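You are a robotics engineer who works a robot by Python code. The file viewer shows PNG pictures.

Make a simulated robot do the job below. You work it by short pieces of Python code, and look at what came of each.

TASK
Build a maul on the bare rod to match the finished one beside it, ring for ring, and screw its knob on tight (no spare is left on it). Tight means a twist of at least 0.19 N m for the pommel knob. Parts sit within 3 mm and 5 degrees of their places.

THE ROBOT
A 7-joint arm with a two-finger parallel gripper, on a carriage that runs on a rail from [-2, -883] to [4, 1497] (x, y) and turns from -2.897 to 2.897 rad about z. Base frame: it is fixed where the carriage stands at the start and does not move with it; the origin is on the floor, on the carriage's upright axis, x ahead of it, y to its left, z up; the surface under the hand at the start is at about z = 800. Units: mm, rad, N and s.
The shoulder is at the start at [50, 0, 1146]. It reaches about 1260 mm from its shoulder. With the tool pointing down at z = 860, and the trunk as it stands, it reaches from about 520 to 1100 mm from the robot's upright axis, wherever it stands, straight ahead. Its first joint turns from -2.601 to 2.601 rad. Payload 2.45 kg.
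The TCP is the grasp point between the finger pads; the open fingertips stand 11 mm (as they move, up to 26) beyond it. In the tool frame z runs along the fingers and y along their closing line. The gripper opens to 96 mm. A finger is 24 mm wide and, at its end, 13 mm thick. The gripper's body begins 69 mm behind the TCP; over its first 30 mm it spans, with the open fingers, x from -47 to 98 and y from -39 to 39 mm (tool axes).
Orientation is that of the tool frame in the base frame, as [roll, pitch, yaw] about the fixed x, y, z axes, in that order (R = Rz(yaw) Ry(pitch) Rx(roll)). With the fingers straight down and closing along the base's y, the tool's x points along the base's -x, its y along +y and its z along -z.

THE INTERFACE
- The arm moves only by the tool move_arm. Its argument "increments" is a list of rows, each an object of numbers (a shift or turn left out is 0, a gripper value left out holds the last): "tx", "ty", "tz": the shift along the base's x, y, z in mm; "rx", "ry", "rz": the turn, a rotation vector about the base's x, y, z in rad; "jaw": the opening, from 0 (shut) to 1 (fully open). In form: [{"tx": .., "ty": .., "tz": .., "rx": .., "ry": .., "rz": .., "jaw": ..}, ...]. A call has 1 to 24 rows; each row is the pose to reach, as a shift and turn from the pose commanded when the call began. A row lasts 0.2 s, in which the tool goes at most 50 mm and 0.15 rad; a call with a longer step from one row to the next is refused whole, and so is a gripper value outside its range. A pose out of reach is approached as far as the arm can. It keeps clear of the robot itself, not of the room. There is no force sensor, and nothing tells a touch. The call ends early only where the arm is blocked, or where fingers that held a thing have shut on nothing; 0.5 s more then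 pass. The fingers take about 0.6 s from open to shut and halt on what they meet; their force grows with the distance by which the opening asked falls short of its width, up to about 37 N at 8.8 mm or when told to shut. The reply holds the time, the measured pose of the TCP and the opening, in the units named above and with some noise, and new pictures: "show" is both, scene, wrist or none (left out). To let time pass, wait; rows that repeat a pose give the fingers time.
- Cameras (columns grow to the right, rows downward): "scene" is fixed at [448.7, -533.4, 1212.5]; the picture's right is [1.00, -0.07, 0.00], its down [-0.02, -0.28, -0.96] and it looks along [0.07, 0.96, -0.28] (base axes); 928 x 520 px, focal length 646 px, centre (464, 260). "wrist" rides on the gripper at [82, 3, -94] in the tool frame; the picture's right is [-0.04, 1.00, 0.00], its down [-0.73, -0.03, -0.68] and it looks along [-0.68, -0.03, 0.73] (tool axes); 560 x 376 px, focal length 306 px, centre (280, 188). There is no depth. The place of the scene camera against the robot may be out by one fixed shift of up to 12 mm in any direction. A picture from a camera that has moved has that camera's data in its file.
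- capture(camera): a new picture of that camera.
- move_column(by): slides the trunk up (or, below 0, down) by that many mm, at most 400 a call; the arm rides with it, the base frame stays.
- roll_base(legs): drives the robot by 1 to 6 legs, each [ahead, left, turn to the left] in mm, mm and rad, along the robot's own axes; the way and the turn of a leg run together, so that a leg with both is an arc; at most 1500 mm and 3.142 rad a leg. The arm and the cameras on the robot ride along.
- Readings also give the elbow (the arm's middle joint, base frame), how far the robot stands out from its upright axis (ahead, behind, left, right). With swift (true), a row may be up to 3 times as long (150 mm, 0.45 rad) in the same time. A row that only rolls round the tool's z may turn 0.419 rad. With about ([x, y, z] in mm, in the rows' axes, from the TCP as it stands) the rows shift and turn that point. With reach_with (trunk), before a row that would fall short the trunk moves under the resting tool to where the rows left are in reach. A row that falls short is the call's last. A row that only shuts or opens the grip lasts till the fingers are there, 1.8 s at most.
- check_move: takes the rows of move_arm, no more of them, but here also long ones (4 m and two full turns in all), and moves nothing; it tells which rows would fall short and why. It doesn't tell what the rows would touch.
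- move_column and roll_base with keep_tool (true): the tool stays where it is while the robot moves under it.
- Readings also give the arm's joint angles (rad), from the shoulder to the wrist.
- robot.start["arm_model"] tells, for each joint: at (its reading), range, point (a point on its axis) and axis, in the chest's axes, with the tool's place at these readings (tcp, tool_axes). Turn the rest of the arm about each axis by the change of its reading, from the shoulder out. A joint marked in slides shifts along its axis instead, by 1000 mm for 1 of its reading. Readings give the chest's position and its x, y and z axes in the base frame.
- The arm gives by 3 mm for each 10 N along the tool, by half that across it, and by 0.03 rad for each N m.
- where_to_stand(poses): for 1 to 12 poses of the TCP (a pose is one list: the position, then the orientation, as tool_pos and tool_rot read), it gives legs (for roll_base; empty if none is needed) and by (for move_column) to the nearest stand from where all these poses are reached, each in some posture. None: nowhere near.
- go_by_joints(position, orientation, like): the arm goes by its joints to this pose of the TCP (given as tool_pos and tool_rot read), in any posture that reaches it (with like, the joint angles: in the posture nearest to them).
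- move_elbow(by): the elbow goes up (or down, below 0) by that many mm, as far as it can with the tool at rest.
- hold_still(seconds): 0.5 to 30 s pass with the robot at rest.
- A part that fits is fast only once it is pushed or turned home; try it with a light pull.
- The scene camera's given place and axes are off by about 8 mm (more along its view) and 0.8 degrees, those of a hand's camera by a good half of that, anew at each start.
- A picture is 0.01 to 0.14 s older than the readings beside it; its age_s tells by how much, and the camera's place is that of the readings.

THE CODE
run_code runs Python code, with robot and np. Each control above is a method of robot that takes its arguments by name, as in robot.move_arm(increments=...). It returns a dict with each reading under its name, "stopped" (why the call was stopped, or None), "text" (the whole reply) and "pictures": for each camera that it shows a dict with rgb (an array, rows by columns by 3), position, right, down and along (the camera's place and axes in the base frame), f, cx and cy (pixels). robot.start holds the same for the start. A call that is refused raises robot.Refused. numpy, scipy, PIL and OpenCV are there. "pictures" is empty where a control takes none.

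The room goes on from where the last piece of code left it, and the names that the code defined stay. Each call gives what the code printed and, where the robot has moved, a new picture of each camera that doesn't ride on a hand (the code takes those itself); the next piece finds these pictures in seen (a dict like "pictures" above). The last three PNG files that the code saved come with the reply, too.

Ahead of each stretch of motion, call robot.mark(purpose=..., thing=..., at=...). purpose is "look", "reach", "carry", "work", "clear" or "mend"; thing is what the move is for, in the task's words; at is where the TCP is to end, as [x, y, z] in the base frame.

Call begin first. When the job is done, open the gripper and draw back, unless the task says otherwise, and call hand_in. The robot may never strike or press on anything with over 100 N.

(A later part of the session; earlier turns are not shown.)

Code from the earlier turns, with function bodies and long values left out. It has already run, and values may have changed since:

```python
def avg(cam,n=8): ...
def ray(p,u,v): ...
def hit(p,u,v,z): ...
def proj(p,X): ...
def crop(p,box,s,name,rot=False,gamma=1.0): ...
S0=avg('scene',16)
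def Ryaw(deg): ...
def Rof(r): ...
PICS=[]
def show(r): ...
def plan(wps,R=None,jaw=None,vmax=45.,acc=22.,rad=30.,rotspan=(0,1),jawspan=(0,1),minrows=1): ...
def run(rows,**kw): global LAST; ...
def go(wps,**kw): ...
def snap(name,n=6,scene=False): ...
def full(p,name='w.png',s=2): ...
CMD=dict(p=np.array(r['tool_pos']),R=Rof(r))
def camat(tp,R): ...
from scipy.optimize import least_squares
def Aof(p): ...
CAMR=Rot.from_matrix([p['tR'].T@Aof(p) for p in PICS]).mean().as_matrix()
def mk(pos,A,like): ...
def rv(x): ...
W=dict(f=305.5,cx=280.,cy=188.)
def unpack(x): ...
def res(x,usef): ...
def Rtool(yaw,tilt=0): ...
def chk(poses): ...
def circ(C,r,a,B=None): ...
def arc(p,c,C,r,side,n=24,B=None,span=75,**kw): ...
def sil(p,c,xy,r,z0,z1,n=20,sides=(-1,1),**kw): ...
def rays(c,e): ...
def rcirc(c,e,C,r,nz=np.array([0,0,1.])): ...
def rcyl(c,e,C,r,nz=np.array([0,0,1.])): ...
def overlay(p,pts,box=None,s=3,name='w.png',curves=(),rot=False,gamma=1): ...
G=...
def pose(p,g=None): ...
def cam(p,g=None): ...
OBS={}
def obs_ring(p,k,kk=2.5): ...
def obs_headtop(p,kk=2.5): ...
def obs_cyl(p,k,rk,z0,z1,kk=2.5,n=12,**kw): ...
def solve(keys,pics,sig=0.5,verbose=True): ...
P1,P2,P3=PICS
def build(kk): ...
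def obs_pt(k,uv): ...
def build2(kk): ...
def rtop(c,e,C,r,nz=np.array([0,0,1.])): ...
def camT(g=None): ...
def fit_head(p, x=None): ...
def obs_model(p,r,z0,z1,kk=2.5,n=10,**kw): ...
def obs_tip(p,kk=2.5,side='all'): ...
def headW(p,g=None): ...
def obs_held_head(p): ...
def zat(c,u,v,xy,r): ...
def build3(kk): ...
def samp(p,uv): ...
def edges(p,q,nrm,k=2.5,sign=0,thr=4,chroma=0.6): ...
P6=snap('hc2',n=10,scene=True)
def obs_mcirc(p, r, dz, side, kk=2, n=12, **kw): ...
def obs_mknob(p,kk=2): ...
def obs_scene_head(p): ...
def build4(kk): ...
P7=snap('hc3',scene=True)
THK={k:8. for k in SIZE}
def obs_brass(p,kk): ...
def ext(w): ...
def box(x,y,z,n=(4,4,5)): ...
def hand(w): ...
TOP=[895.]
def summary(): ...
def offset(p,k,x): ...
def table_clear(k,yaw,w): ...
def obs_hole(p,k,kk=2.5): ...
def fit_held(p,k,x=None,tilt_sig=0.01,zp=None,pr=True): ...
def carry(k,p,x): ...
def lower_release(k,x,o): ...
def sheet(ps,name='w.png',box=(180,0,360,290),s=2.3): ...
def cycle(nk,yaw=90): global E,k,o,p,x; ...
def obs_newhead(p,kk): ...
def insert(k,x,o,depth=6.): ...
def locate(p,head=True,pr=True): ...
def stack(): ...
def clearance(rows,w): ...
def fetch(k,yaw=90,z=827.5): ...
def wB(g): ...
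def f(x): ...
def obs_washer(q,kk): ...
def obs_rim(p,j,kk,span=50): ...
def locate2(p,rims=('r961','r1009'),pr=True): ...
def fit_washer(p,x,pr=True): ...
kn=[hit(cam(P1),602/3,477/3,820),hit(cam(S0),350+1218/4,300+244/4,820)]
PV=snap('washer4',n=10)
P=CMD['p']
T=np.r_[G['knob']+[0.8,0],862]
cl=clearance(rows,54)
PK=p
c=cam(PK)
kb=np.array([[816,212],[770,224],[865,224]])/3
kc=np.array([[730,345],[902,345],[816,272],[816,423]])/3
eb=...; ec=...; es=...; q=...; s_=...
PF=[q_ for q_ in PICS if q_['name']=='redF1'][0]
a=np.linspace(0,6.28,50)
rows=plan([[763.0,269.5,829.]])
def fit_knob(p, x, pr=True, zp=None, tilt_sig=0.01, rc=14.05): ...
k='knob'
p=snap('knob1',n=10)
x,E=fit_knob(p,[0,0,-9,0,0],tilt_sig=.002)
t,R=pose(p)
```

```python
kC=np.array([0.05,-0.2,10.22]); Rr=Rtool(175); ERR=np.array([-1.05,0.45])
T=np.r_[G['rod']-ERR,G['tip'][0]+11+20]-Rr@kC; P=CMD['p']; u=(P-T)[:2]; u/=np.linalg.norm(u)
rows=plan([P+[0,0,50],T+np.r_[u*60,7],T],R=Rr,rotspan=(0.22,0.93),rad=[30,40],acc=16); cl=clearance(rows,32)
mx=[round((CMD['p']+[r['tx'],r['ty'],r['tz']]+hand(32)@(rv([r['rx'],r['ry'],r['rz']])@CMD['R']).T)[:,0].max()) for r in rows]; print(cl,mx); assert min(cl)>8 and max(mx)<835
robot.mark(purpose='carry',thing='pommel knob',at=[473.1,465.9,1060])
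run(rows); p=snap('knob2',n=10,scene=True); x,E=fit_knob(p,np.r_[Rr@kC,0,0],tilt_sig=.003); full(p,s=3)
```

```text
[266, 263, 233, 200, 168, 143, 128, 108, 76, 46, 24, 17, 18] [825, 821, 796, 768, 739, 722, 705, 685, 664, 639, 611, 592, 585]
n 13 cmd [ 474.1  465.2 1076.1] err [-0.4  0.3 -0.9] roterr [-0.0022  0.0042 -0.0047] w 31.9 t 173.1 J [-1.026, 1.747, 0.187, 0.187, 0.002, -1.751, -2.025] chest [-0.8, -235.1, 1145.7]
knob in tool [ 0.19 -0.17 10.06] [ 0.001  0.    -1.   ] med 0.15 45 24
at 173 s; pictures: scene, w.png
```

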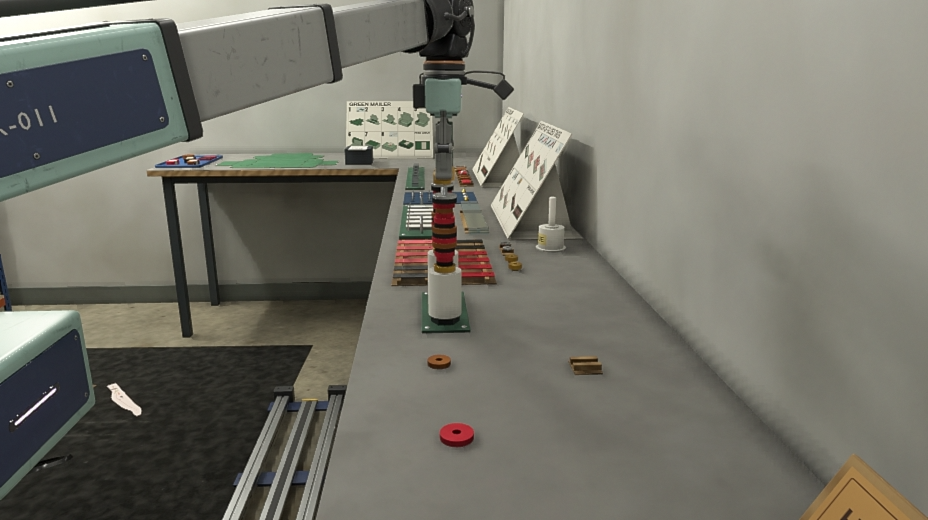

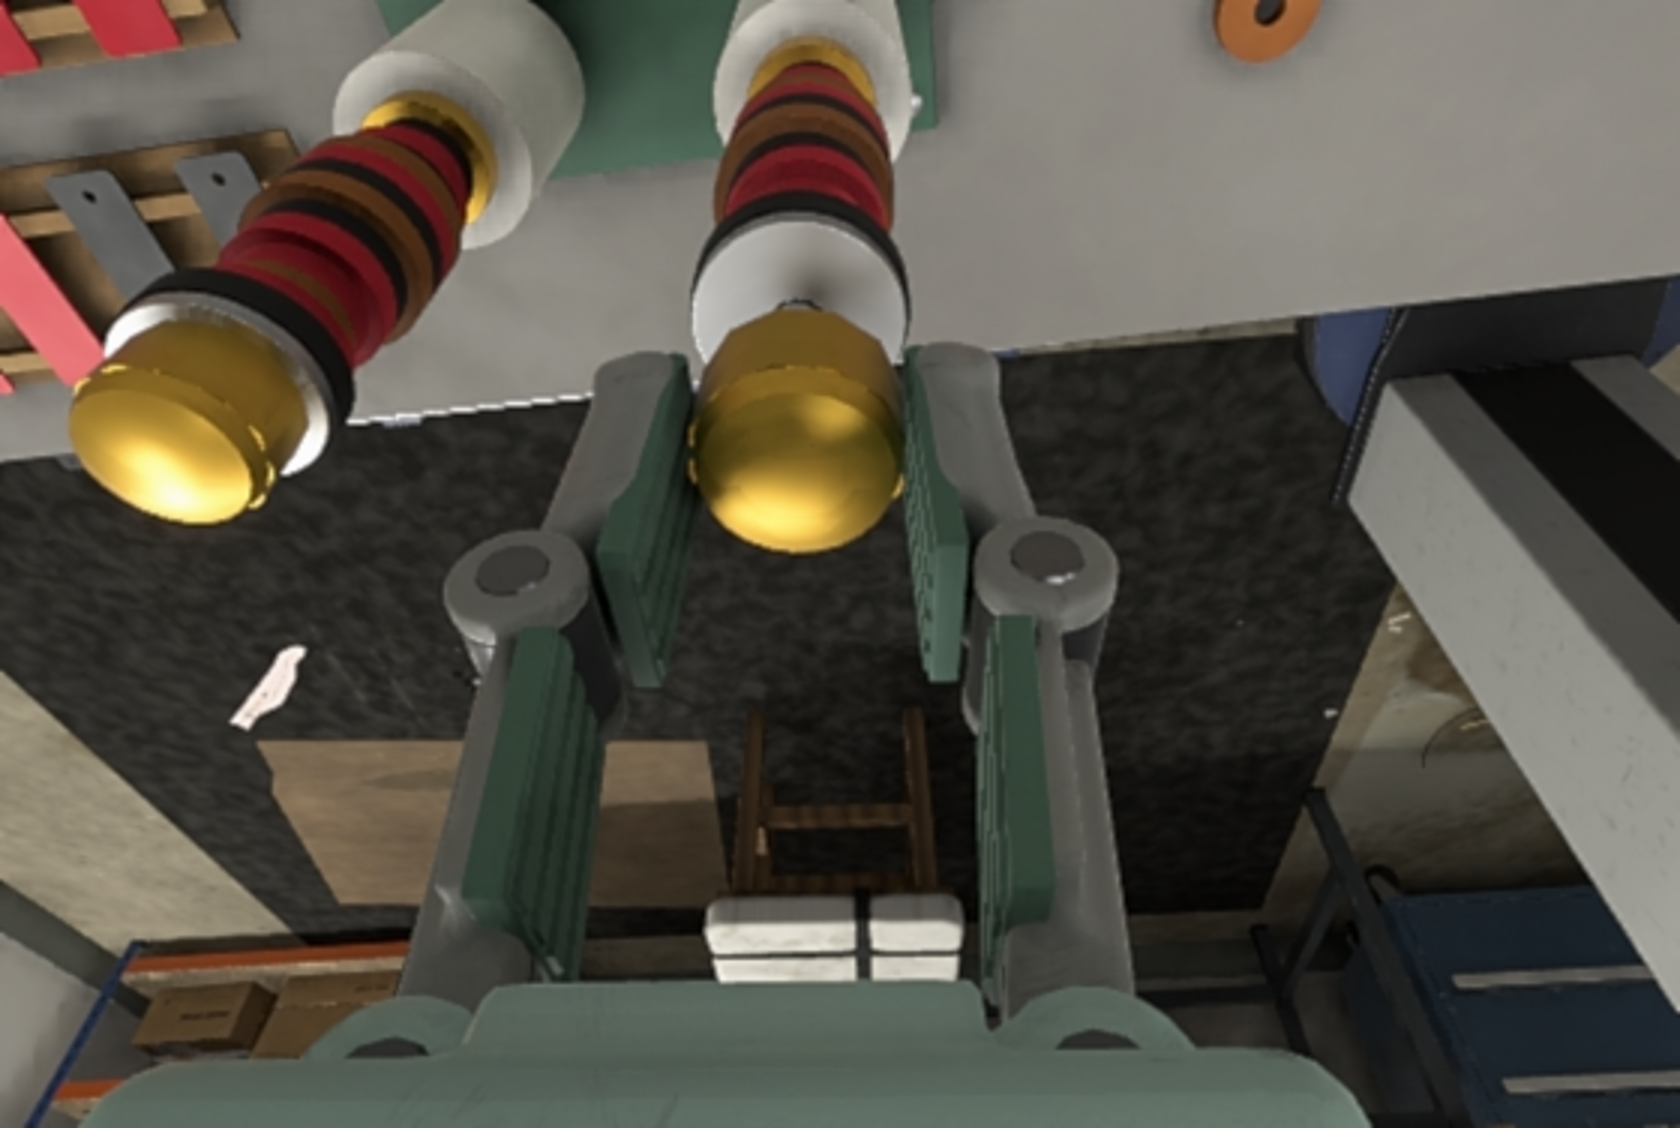

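```python
def locate3(p,model=True,pr=True):
    nm='d_'+p['name']; G[nm]=np.zeros(6)
    for kk in(2.5,1.5):
        ob=sum([obs_rim(p,j,kk,70 if j=='r1009' else 50) for j in('r961','r1009')],[])+obs_newhead(p,kk)
        if model: ob+=obs_mcirc(p,19.9,104,'near',kk,n=30,span=70)+obs_mcirc(p,19.9,56,'near',kk,n=16,span=50)+obs_mcirc(p,19.9,48,'near',kk,n=16,span=50)+obs_mcirc(p,27.4,-10,'near',kk,n=20,span=90,sign=-1)
        OBS[p['name']]=(p,ob); solve([nm],[p['name']],verbose=False,sig=0.3)
    t,R=pose(p)
    if pr: print('tcp',t.round(2),'pose err',(t-p['cp']).round(2),'vs readings',G[nm].round(3),[(len(e),float(np.median(np.abs(fn(cam(p),e,G))).round(2))) for e,fn in ob if len(e)])
    return t,R
locate3(p); o=offset(p,k,x); overlay(p,[e for e,_ in OBS[p['name']][1]]+E,box=(10,0,330,190),s=5)
```

```text
tcp [ 473.22  464.68 1074.54] pose err [-0.87 -0.55 -1.58] vs readings [-0.398 -0.426 -0.072 -0.002 -0.001  0.   ] [(19, 0.11), (20, 0.1), (22, 0.24), (29, 0.08), (16, 0.1), (16, 0.1), (16, 0.2)]
underside from tip [ 0.22 -1.16  9.58] tilt [0.004 0.004]
at 173 s; pictures: w.png
```

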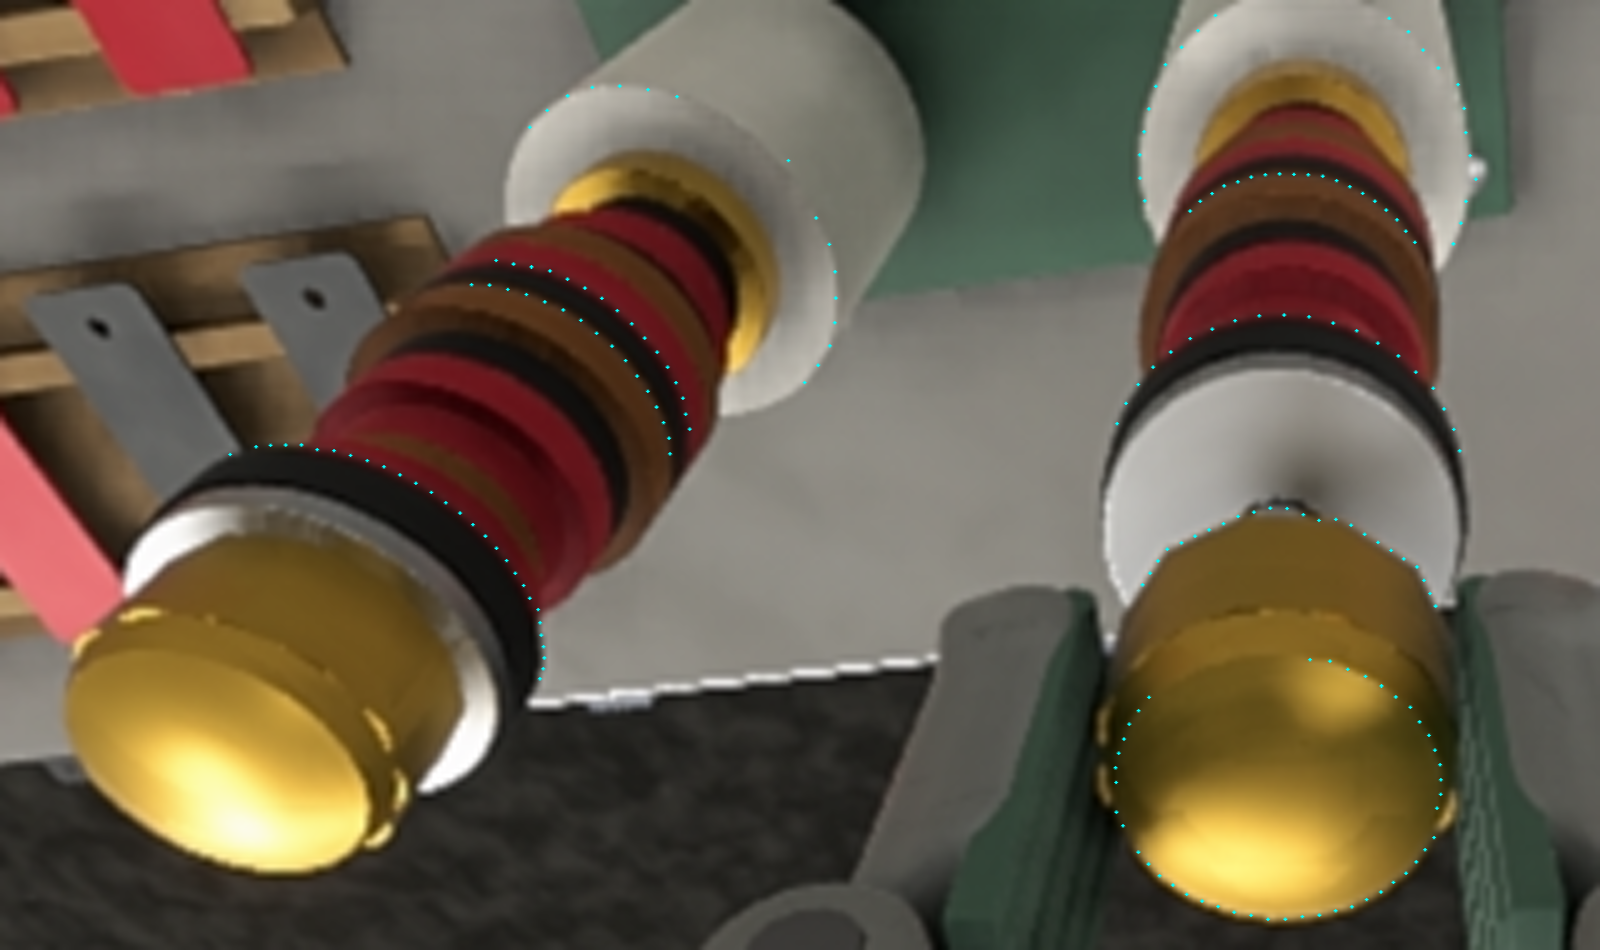

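```python
e=pose(p)[0]-CMD['p']; d=-o[:2]-0.6*(ERR-e[:2]); h=o[2]-e[2]-0.7
run([dict(tx=d[0],ty=d[1],tz=-z) for z in(h*.45,h*.85,h+2.2,h+5.5)])
p=snap('knob3',n=10,scene=True); locate3(p); x,E=fit_knob(p,x,tilt_sig=.02); o=offset(p,k,x); crop(p,(10,0,330,200),5,'w.png',gamma=.8)
```

```text
n 4 cmd [ 474.   465.8 1060.2] err [-0.2  0.4  0. ] roterr [-0.0022  0.0042 -0.0047] w 31.9 t 174.4 J [-1.026, 1.728, 0.185, 0.185, 0.002, -1.733, -2.023] chest [-0.8, -235.1, 1145.7]
tcp [ 473.12  466.01 1059.3 ] pose err [-0.87  0.22 -0.86] vs readings [-0.407 -0.323 -1.011 -0.001 -0.001 -0.   ] [(19, 0.08), (20, 0.11), (24, 0.19), (29, 0.06), (16, 0.08), (16, 0.11), (16, 0.15)]
knob in tool [ 0.15 -0.17 10.12] [ 0.003  0.002 -1.   ] med 0.13 45 24
underside from tip [ 0.02  0.22 -5.72] tilt [0.006 0.002]
at 174 s; pictures: scene, w.png
```

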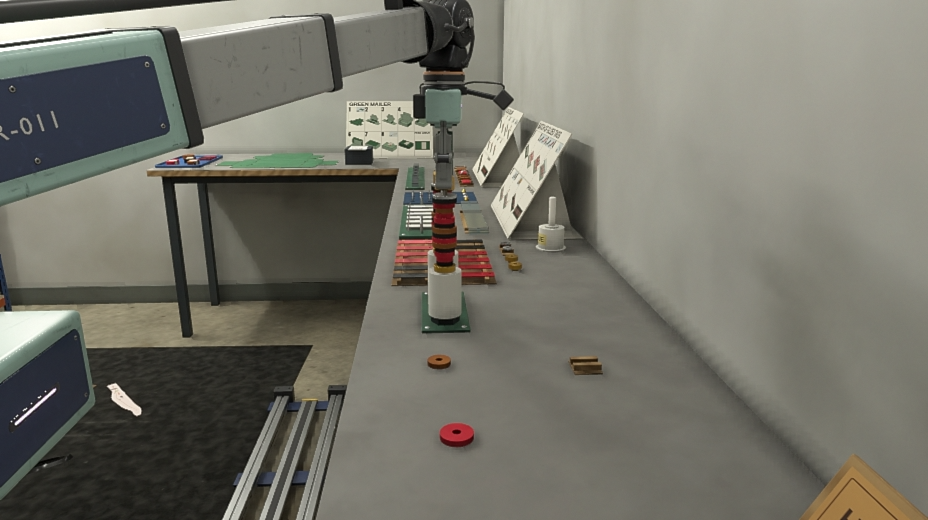

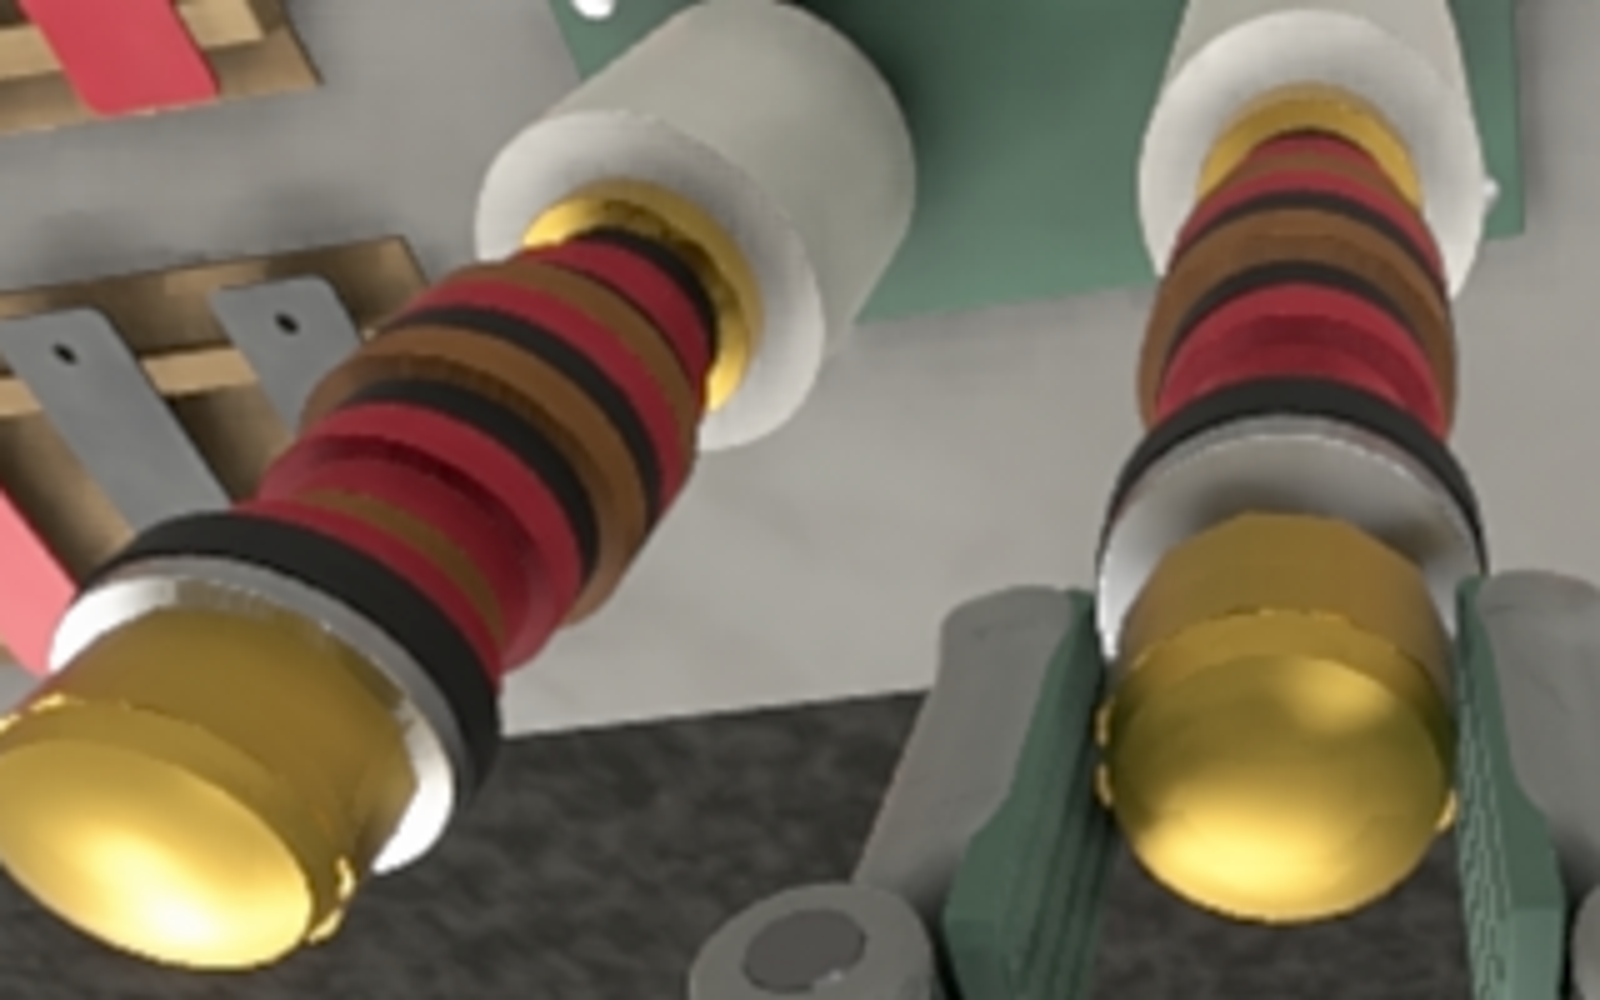

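```python
robot.mark(purpose='work',thing='pommel knob',at=[473.1,465.9,1051])
run([dict(tz=-z) for z in(2.5,4.5,6.5)])
p=snap('knob4',n=10); locate3(p); x,E=fit_knob(p,x,tilt_sig=.02); o=offset(p,k,x); crop(p,(10,0,330,200),5,'w.png',gamma=.8)
```

```text
n 3 cmd [ 474.   465.8 1053.7] err [-0.4 -0.7  4.4] roterr [-0.0013  0.0031 -0.0047] w 31.9 t 175.1 J [-1.026, 1.724, 0.185, 0.185, 0.0, -1.728, -2.023] chest [-1.2, -235.5, 1145.9]
tcp [ 472.7   465.97 1056.35] pose err [-1.28  0.18  2.7 ] vs readings [-0.643  0.519 -1.202 -0.001 -0.     0.001] [(19, 0.21), (19, 0.25), (27, 0.15), (29, 0.09), (16, 0.08), (16, 0.1), (15, 0.22)]
knob in tool [ 0.13 -0.17 10.09] [-0.001  0.002 -1.   ] med 0.1 44 24
underside from tip [-0.32  0.2  -8.63] tilt [0.001 0.001]
at 175 s; pictures: scene, w.png
```

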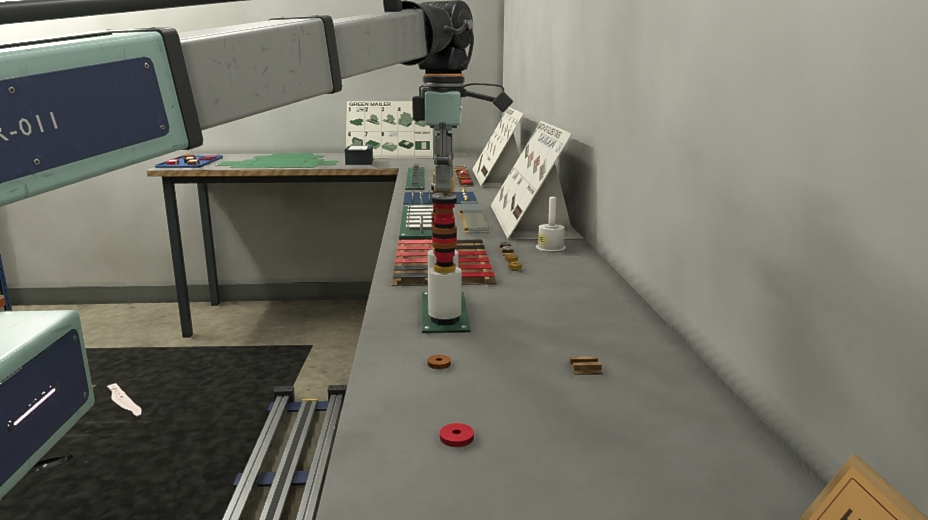

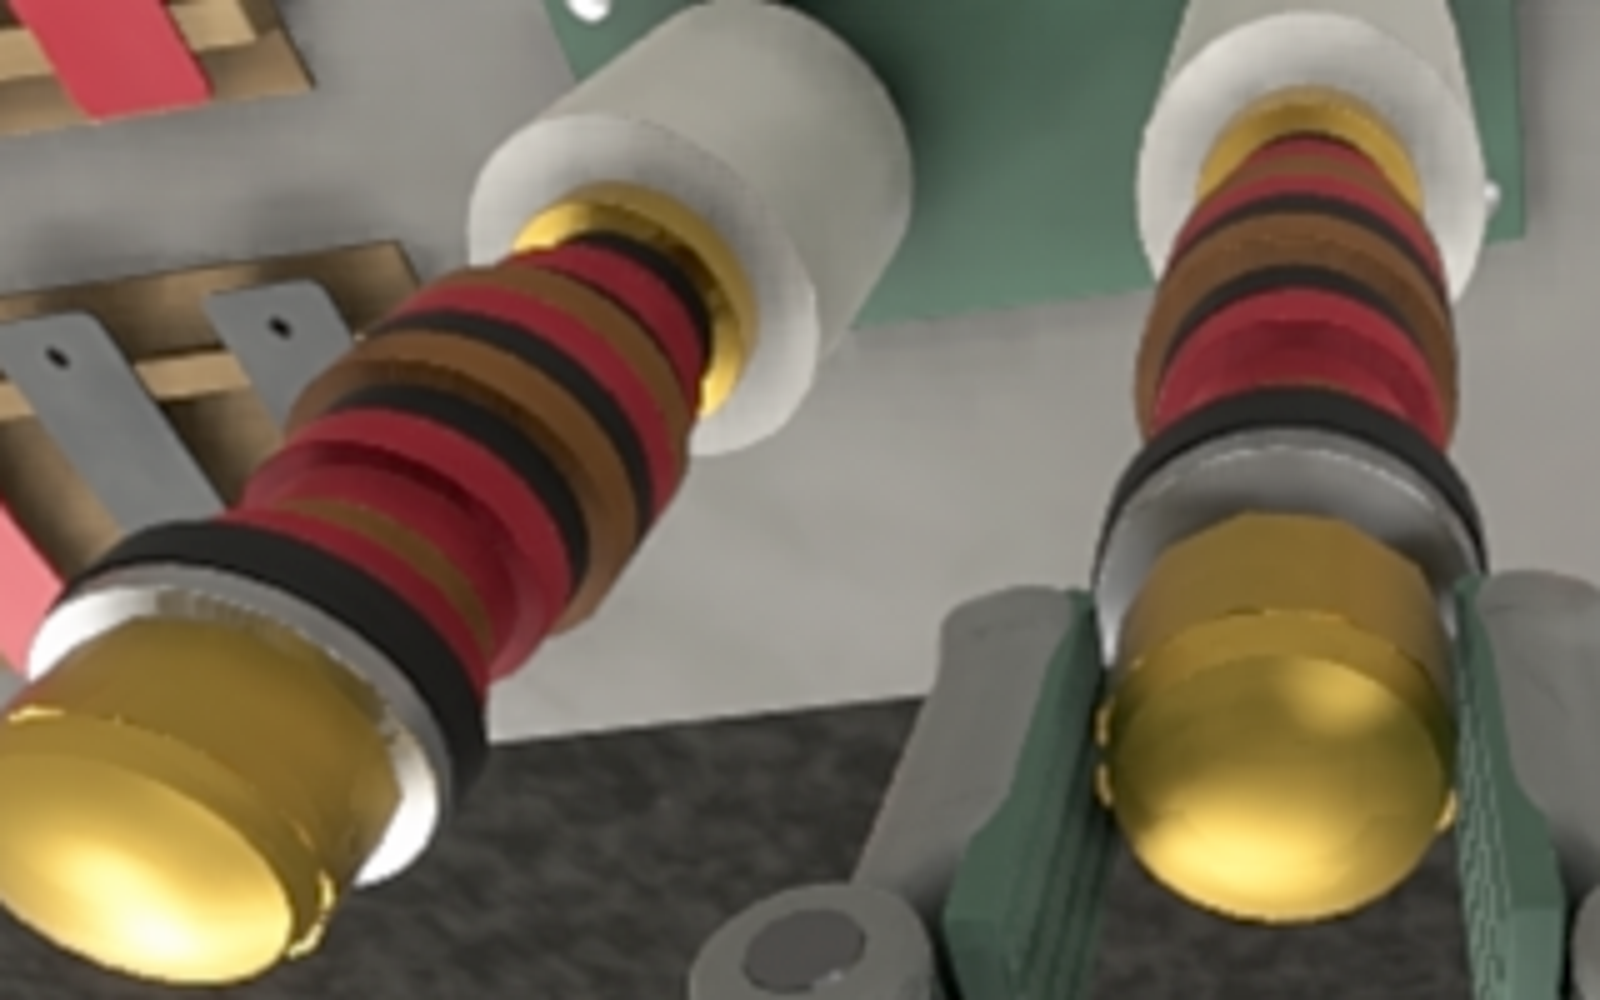

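```python
def roll_rows(a,step=0.41):
    n=int(np.ceil(abs(a)/step)); return [dict(rz=a*(i+1)/n) for i in range(n)]
def knob_gap(p,x0=None):
    # the knob's underside over the washer: knob and stack both fitted in the tool frame, on one axis
    Rn=p['cR']; x,E=fit_knob(p,np.r_[Rn@(kC if x0 is None else x0),0,0],tilt_sig=.003)
    c=mk(Rn@G['mt'],Rn@rv(G['mr'])@CAMR,W); Bt=Rn@pose(p)[1].T; nz=Bt[:,2]
    h=pose(p)[0][2]+x[2]-1009; f=lambda h:x[:3]+Bt@np.r_[G['r1009'],-h]
    for kk in(3,1.5):
        e=arc(p,c,f(h),19.9,'near',30,k=kk,span=65); h=least_squares(lambda q:rcirc(c,e,f(q[0]),19.9,nz),[h],loss='cauchy',f_scale=.3).x[0]
    print('gap by picture',round(h-20-11.6,2),'by readings',round(pose(p)[0][2]+x[2]-20-1020.6,2),'pose err',(pose(p)[0]-p['cp']).round(1))
    return x,E+[e]
knob_gap(p)
run(roll_rows(-4.9))
p=snap('knob5',n=10); x,E=knob_gap(p); overlay(p,E,box=(190,60,340,200),s=7,gamma=.8)
```

```text
knob in tool [ 0.15 -0.18 10.07] [-0.  0. -1.] med 0.11 44 24
gap by picture 6.14 by readings 5.68 pose err [-1.3  0.2  2.7]
n 12 cmd [ 474.   465.8 1053.7] err [-1.4  0.8  1.7] roterr [-0.003   0.0002  0.0041] w 31.9 t 178.1 J [-1.028, 1.723, 0.185, 0.185, -0.003, -1.726, 2.869] chest [-1.1, -235.5, 1145.7]
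knob in tool [-0.38 -0.24 10.95] [-0.003  0.001 -1.   ] med 0.12 28 24
gap by picture 5.34 by readings 4.6 pose err [-1.5  0.6  2.5]
at 178 s; pictures: scene, w.png
```

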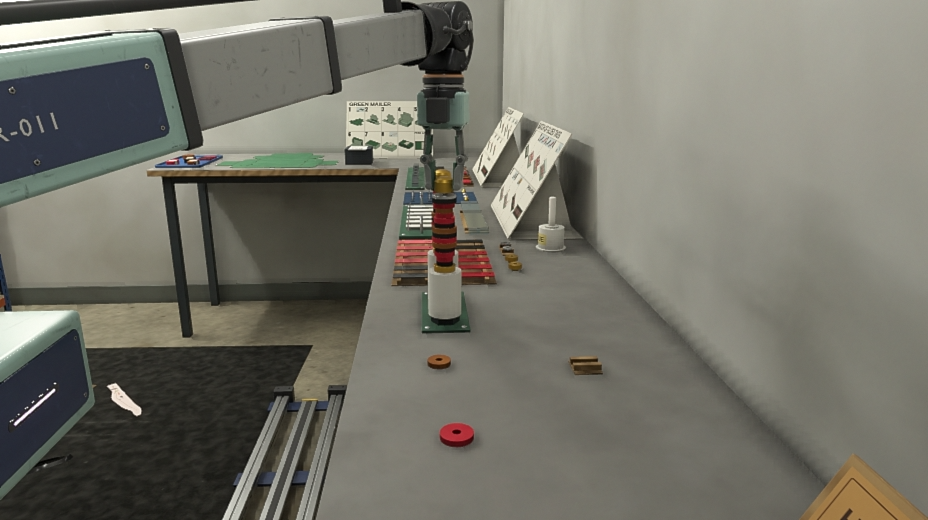

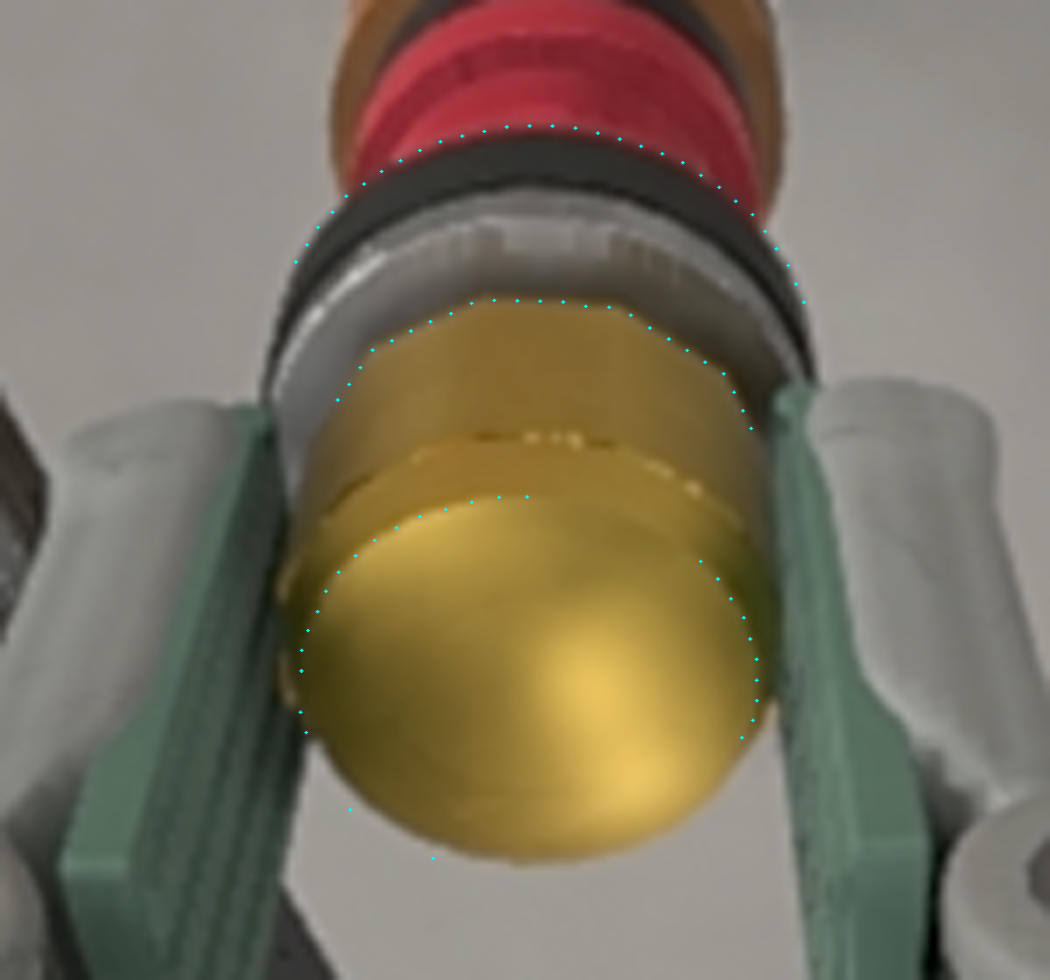

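```python
def fit_knob(p,x,pr=True,zp=None,tilt_sig=.01,rc=14.05):
    Rn=p['cR']; c=mk(Rn@G['mt'],Rn@rv(G['mr'])@CAMR,W); x=np.array(x,float); t0=x[3:].copy()
    for kk in(4,2,1.5):
        B=rv([x[3],x[4],0]); ec=np.r_[arc(p,c,x[:3],rc,'near',36,B=B,k=kk,sign=-1,span=115),arc(p,c,x[:3],rc,'far',20,B=B,k=kk,span=55,chroma=1.)]; eb=arc(p,c,x[:3]-20*B[:,2],15.8,'near',24,B=B,k=kk,span=60,chroma=1.5)
        def f(x):
            nz=rv([x[3],x[4],0])[:,2]; return np.r_[rcirc(c,ec,x[:3],rc,nz),rcirc(c,eb,x[:3]-20*nz,15.8,nz)*.6,(x[3:]-t0)/tilt_sig*.3,[] if zp is None else np.full(30,x[2]-zp)]
        s=least_squares(f,x,loss='cauchy',f_scale=.3,x_scale=[1,1,1,.02,.02]); x=s.x
    if pr: print('knob in tool',(Rn.T@x[:3]).round(2),'med',np.median(np.abs(s.fun)).round(2),len(ec),len(eb))
    return x,[ec,eb]
def facet(p,x):
    Rn=p['cR']; c=mk(Rn@G['mt'],Rn@rv(G['mr'])@CAMR,W); C=x[:3]-[0,0,20]
    e=arc(p,c,C,15.8,'near',90,k=2.5,span=62,chroma=1.5); d=rays(c,e); X=(c['position']+d*((C[2]-c['position'][2])/d[:,2])[:,None]-C)@Rn
    a=np.arctan2(X[:,1],X[:,0]); r=np.hypot(X[:,0],X[:,1]); A=np.c_[np.ones_like(a),np.cos(a),np.sin(a),np.cos(12*a),np.sin(12*a)]
    q=least_squares(lambda q:A@q-r,[15.8,0,0,0,0],loss='cauchy',f_scale=.15).x; print('facet corner at',round(np.degrees(np.arctan2(q[4],q[3]))/12%30,1),'deg, amp',round(np.hypot(q[3],q[4]),2))
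for q in PICS[-3:]:
    x,E=knob_gap(q); facet(q,x)
sheet(PICS[-2:],box=(210,65,325,195),s=7)
```

```text
knob in tool [ 0.15 -0.17 10.12] med 0.12 46 24
gap by picture 8.44 by readings 8.58 pose err [-0.9  0.2 -0.9]
facet corner at 21.7 deg, amp 0.2
knob in tool [ 0.14 -0.17 10.1 ] med 0.09 46 24
gap by picture 6.12 by readings 5.65 pose err [-1.3  0.2  2.7]
facet corner at 21.1 deg, amp 0.18
knob in tool [ 0.02 -0.18 10.22] med 0.1 44 24
gap by picture 5.11 by readings 5.34 pose err [-1.5  0.6  2.5]
facet corner at 21.3 deg, amp 0.19
at 178 s; pictures: w.png
```

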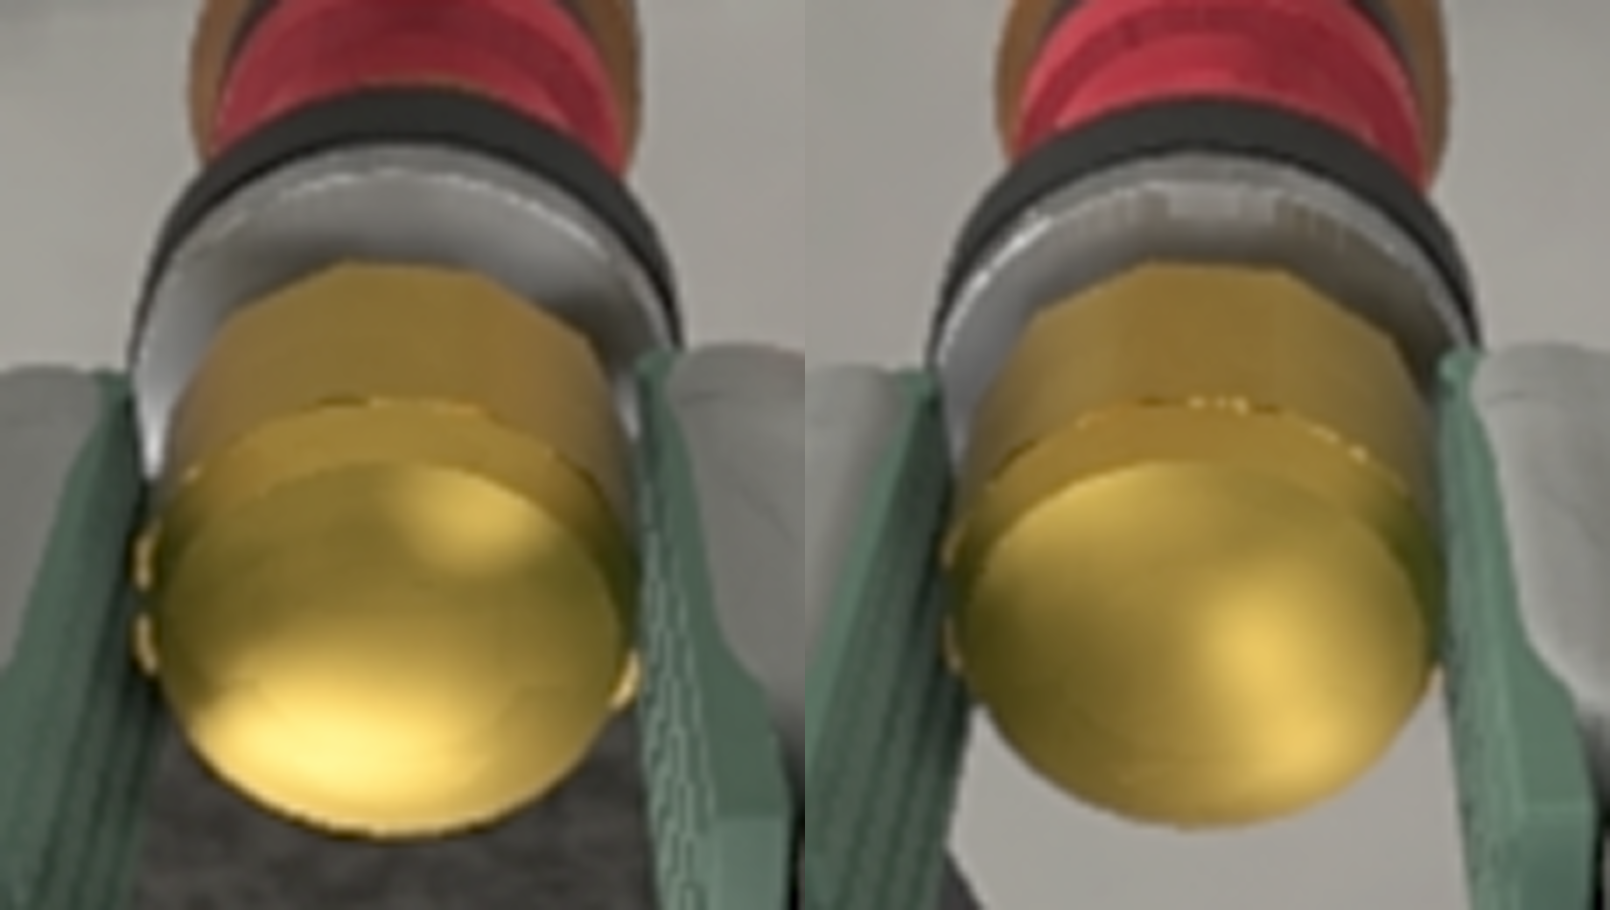

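```python
def stroke(name,a=5.76,dz=1.5,back=5.76):
    global p,x,E
    robot.mark(purpose='work',thing='pommel knob',at=[473.1,465.9,round(CMD['p'][2]-dz-.7,1)])
    rows=[dict(jaw=44/96)]+roll_rows(back,.415); rows+=[dict(rows[-1]),dict(rows[-1],jaw=21/96)]; run(rows)
    p=snap(name+'a',n=8); x,E=knob_gap(p,np.array([0,-.2,pose(p)[0][2]-1040.6-GAP[0]])); facet(p,x); x0=p['cR'].T@x[:3]
    rows=roll_rows(-a,.415); r2=[dict(r,tz=-dz*(i+1)/len(rows)) for i,r in enumerate(rows)]
    try: run(r2)
    except robot.Refused as ex:
        print('refused:',ex); run([dict(tz=-dz,rz=-.1)]+[dict(r,tz=-dz) for r in rows])
    p=snap(name+'b',n=8); x,E=knob_gap(p,x0); facet(p,x); sheet(PICS[-2:],box=(210,65,325,200),s=7)
GAP=[5.1]; stroke('turn2')
```

```text
n 17 cmd [ 474.   465.8 1053.7] err [-1.   0.  -0.4] roterr [0.0004 0.0018 0.0003] w 30.4 t 182.7 J [-1.026, 1.721, 0.185, 0.185, 0.002, -1.719, -2.887] chest [-0.9, -235.2, 1145.7]
knob in tool [-0.16 -0.2   7.85] med 0.13 39 24
gap by picture 4.91 by readings 4.79 pose err [-1.3 -0.  -0.4]
facet corner at 21.9 deg, amp 0.21
n 14 cmd [ 474.   465.8 1052.2] err [-0.8 -0.1 -0.9] roterr [ 0.0017  0.0022 -0.0019] w 30.4 t 186.1 J [-1.026, 1.719, 0.185, 0.185, 0.002, -1.719, 2.873] chest [-0.9, -235.2, 1145.7]
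knob in tool [-0.16 -0.22  7.84] med 0.13 45 24
gap by picture 3.78 by readings 3.0 pose err [-1.  -0.  -0.7]
facet corner at 22.0 deg, amp 0.2
at 186 s; pictures: scene, w.png
```

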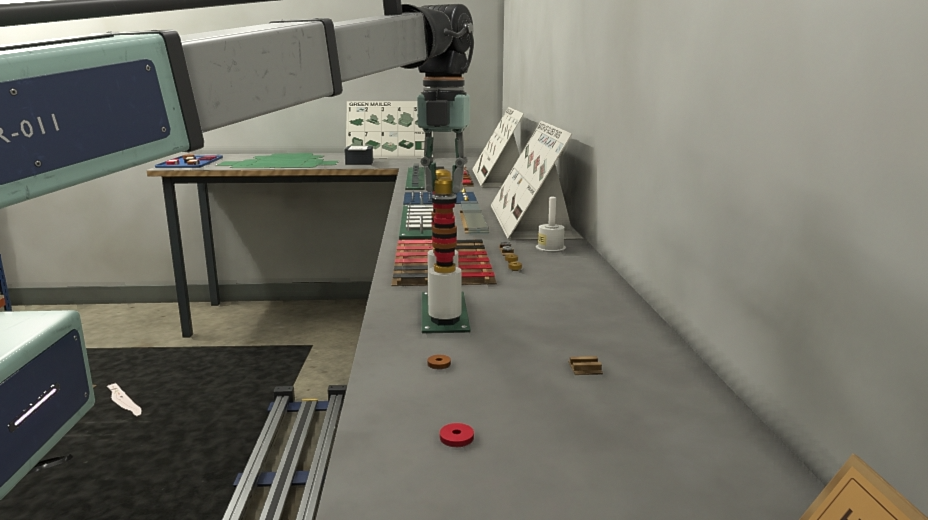

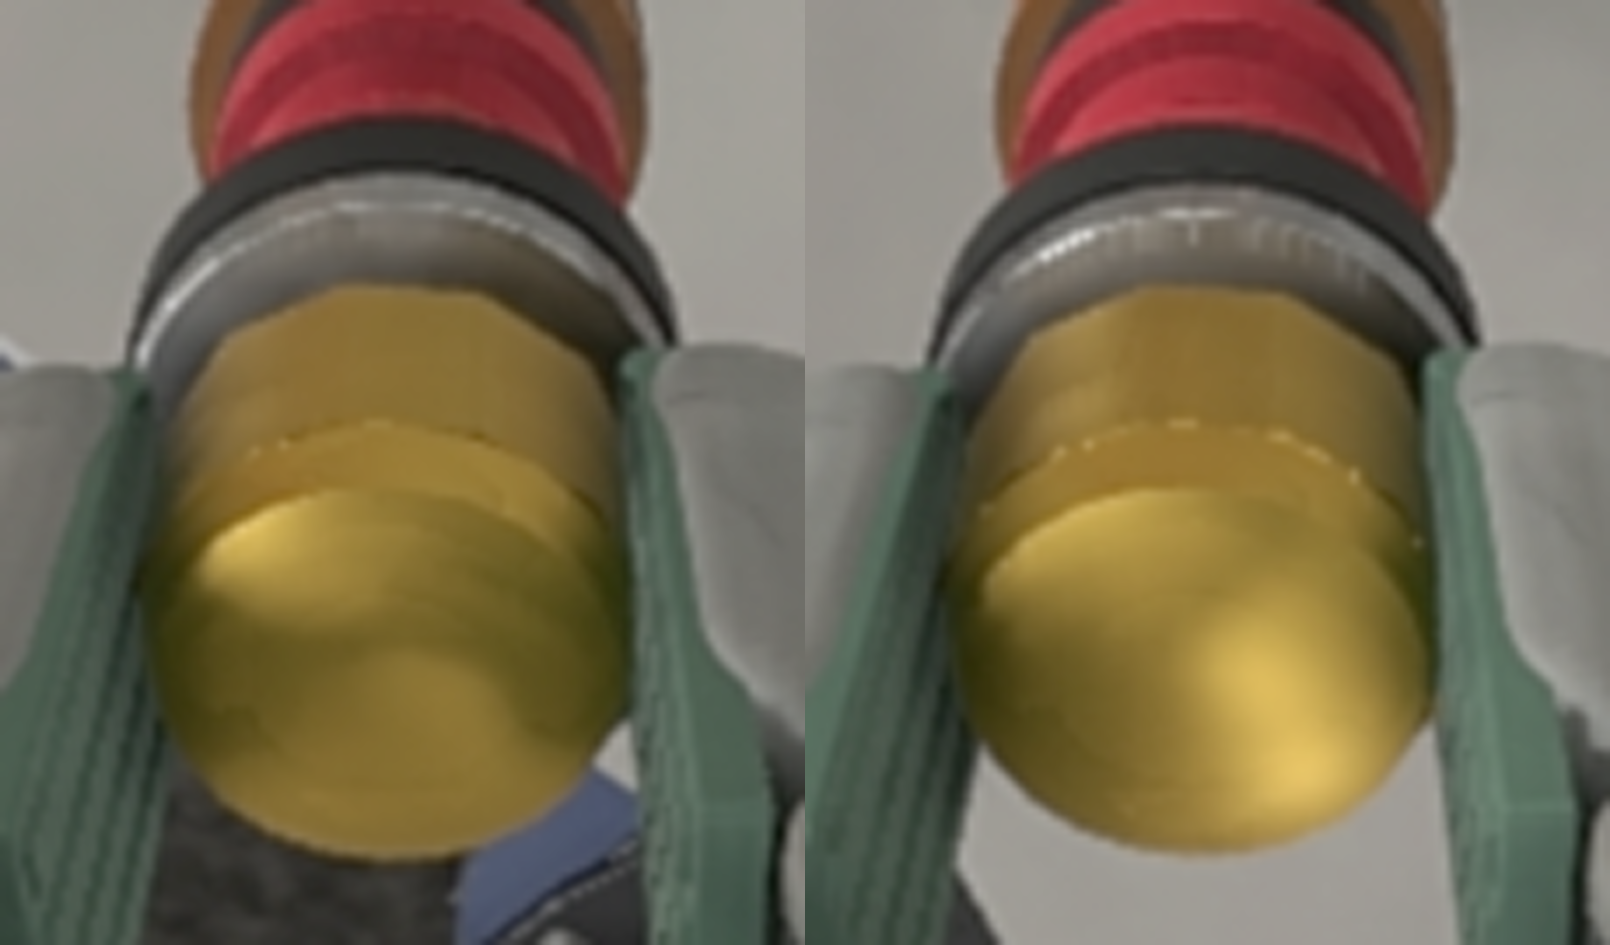

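```python
GAP=[3.7]; stroke('turn3',dz=1.4)
```

```text
n 17 cmd [ 474.   465.8 1052.2] err [-1.  -0.2 -0.7] roterr [-0.0054 -0.0011  0.0013] w 31.6 t 190.7 J [-1.028, 1.719, 0.185, 0.185, -0.003, -1.723, -2.887] chest [-0.9, -235.2, 1145.7]
knob in tool [ 0.06 -0.06  7.83] med 0.16 41 24
gap by picture 3.46 by readings 3.21 pose err [-1.8 -0.2 -0.5]
facet corner at 21.2 deg, amp 0.22
n 14 cmd [ 474.   465.8 1050.8] err [0.  0.1 0.6] roterr [ 0.0003 -0.0028 -0.0009] w 31.6 t 194.1 J [-1.028, 1.717, 0.183, 0.183, -0.002, -1.716, 2.875] chest [-1.0, -235.3, 1145.7]
knob in tool [ 0.03 -0.14  7.91] med 0.12 45 24
gap by picture 2.33 by readings 2.06 pose err [-0.8  0.3 -0.2]
facet corner at 21.4 deg, amp 0.24
at 194 s; pictures: scene, w.png
```

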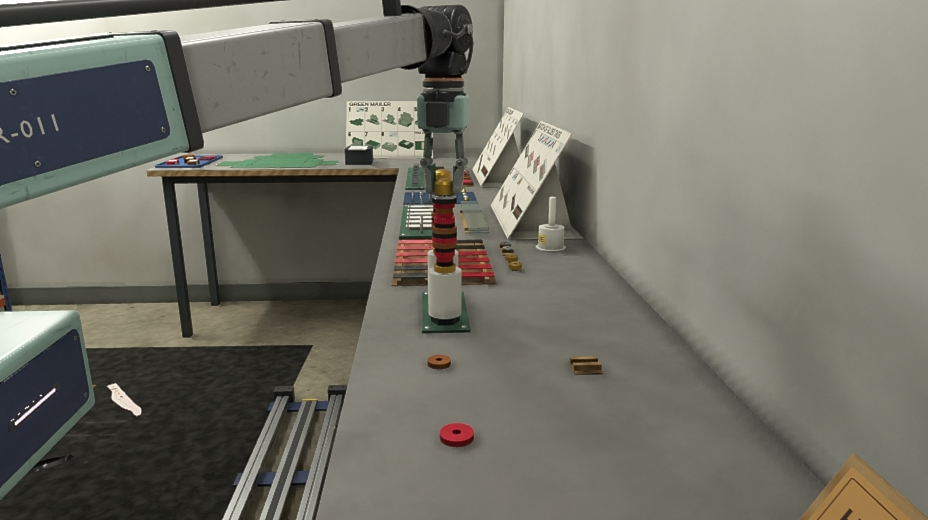

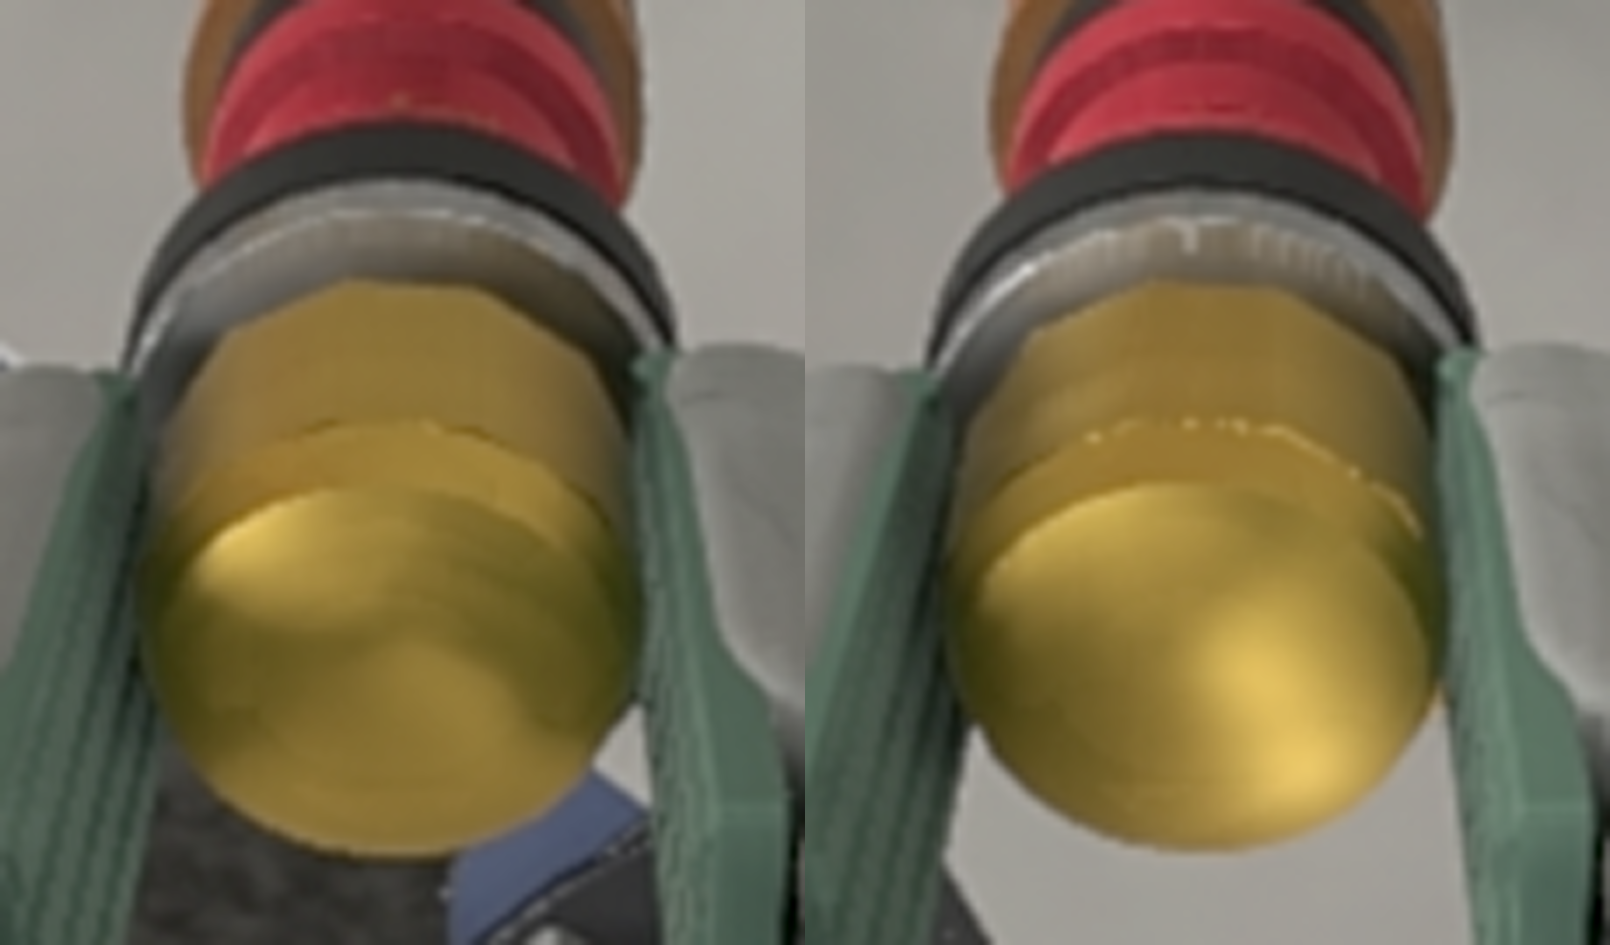

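```python
GAP=[2.2]; stroke('turn4',dz=1.4)
```

```text
n 17 cmd [ 474.   465.8 1050.8] err [0.1 0.4 0.5] roterr [0.0033 0.0018 0.0013] w 31.6 t 198.9 J [-1.026, 1.717, 0.185, 0.185, 0.003, -1.716, -2.889] chest [-0.9, -235.2, 1145.7]
knob in tool [-0.28 -0.26  7.88] med 0.14 39 24
gap by picture 2.24 by readings 2.54 pose err [-0.6  0.1  0.3]
facet corner at 22.1 deg, amp 0.23
n 14 cmd [ 474.   465.8 1049.4] err [-1.1 -1.5 -0.1] roterr [ 0.0029  0.0029 -0.0009] w 31.6 t 202.3 J [-1.026, 1.716, 0.183, 0.183, 0.003, -1.714, 2.871] chest [-1.0, -235.3, 1145.7]
knob in tool [-0.39 -0.27  8.02] med 0.13 44 23
gap by picture 1.16 by readings 0.56 pose err [-1.6 -1.1 -0.2]
facet corner at 21.9 deg, amp 0.25
at 202 s; pictures: scene, w.png
```

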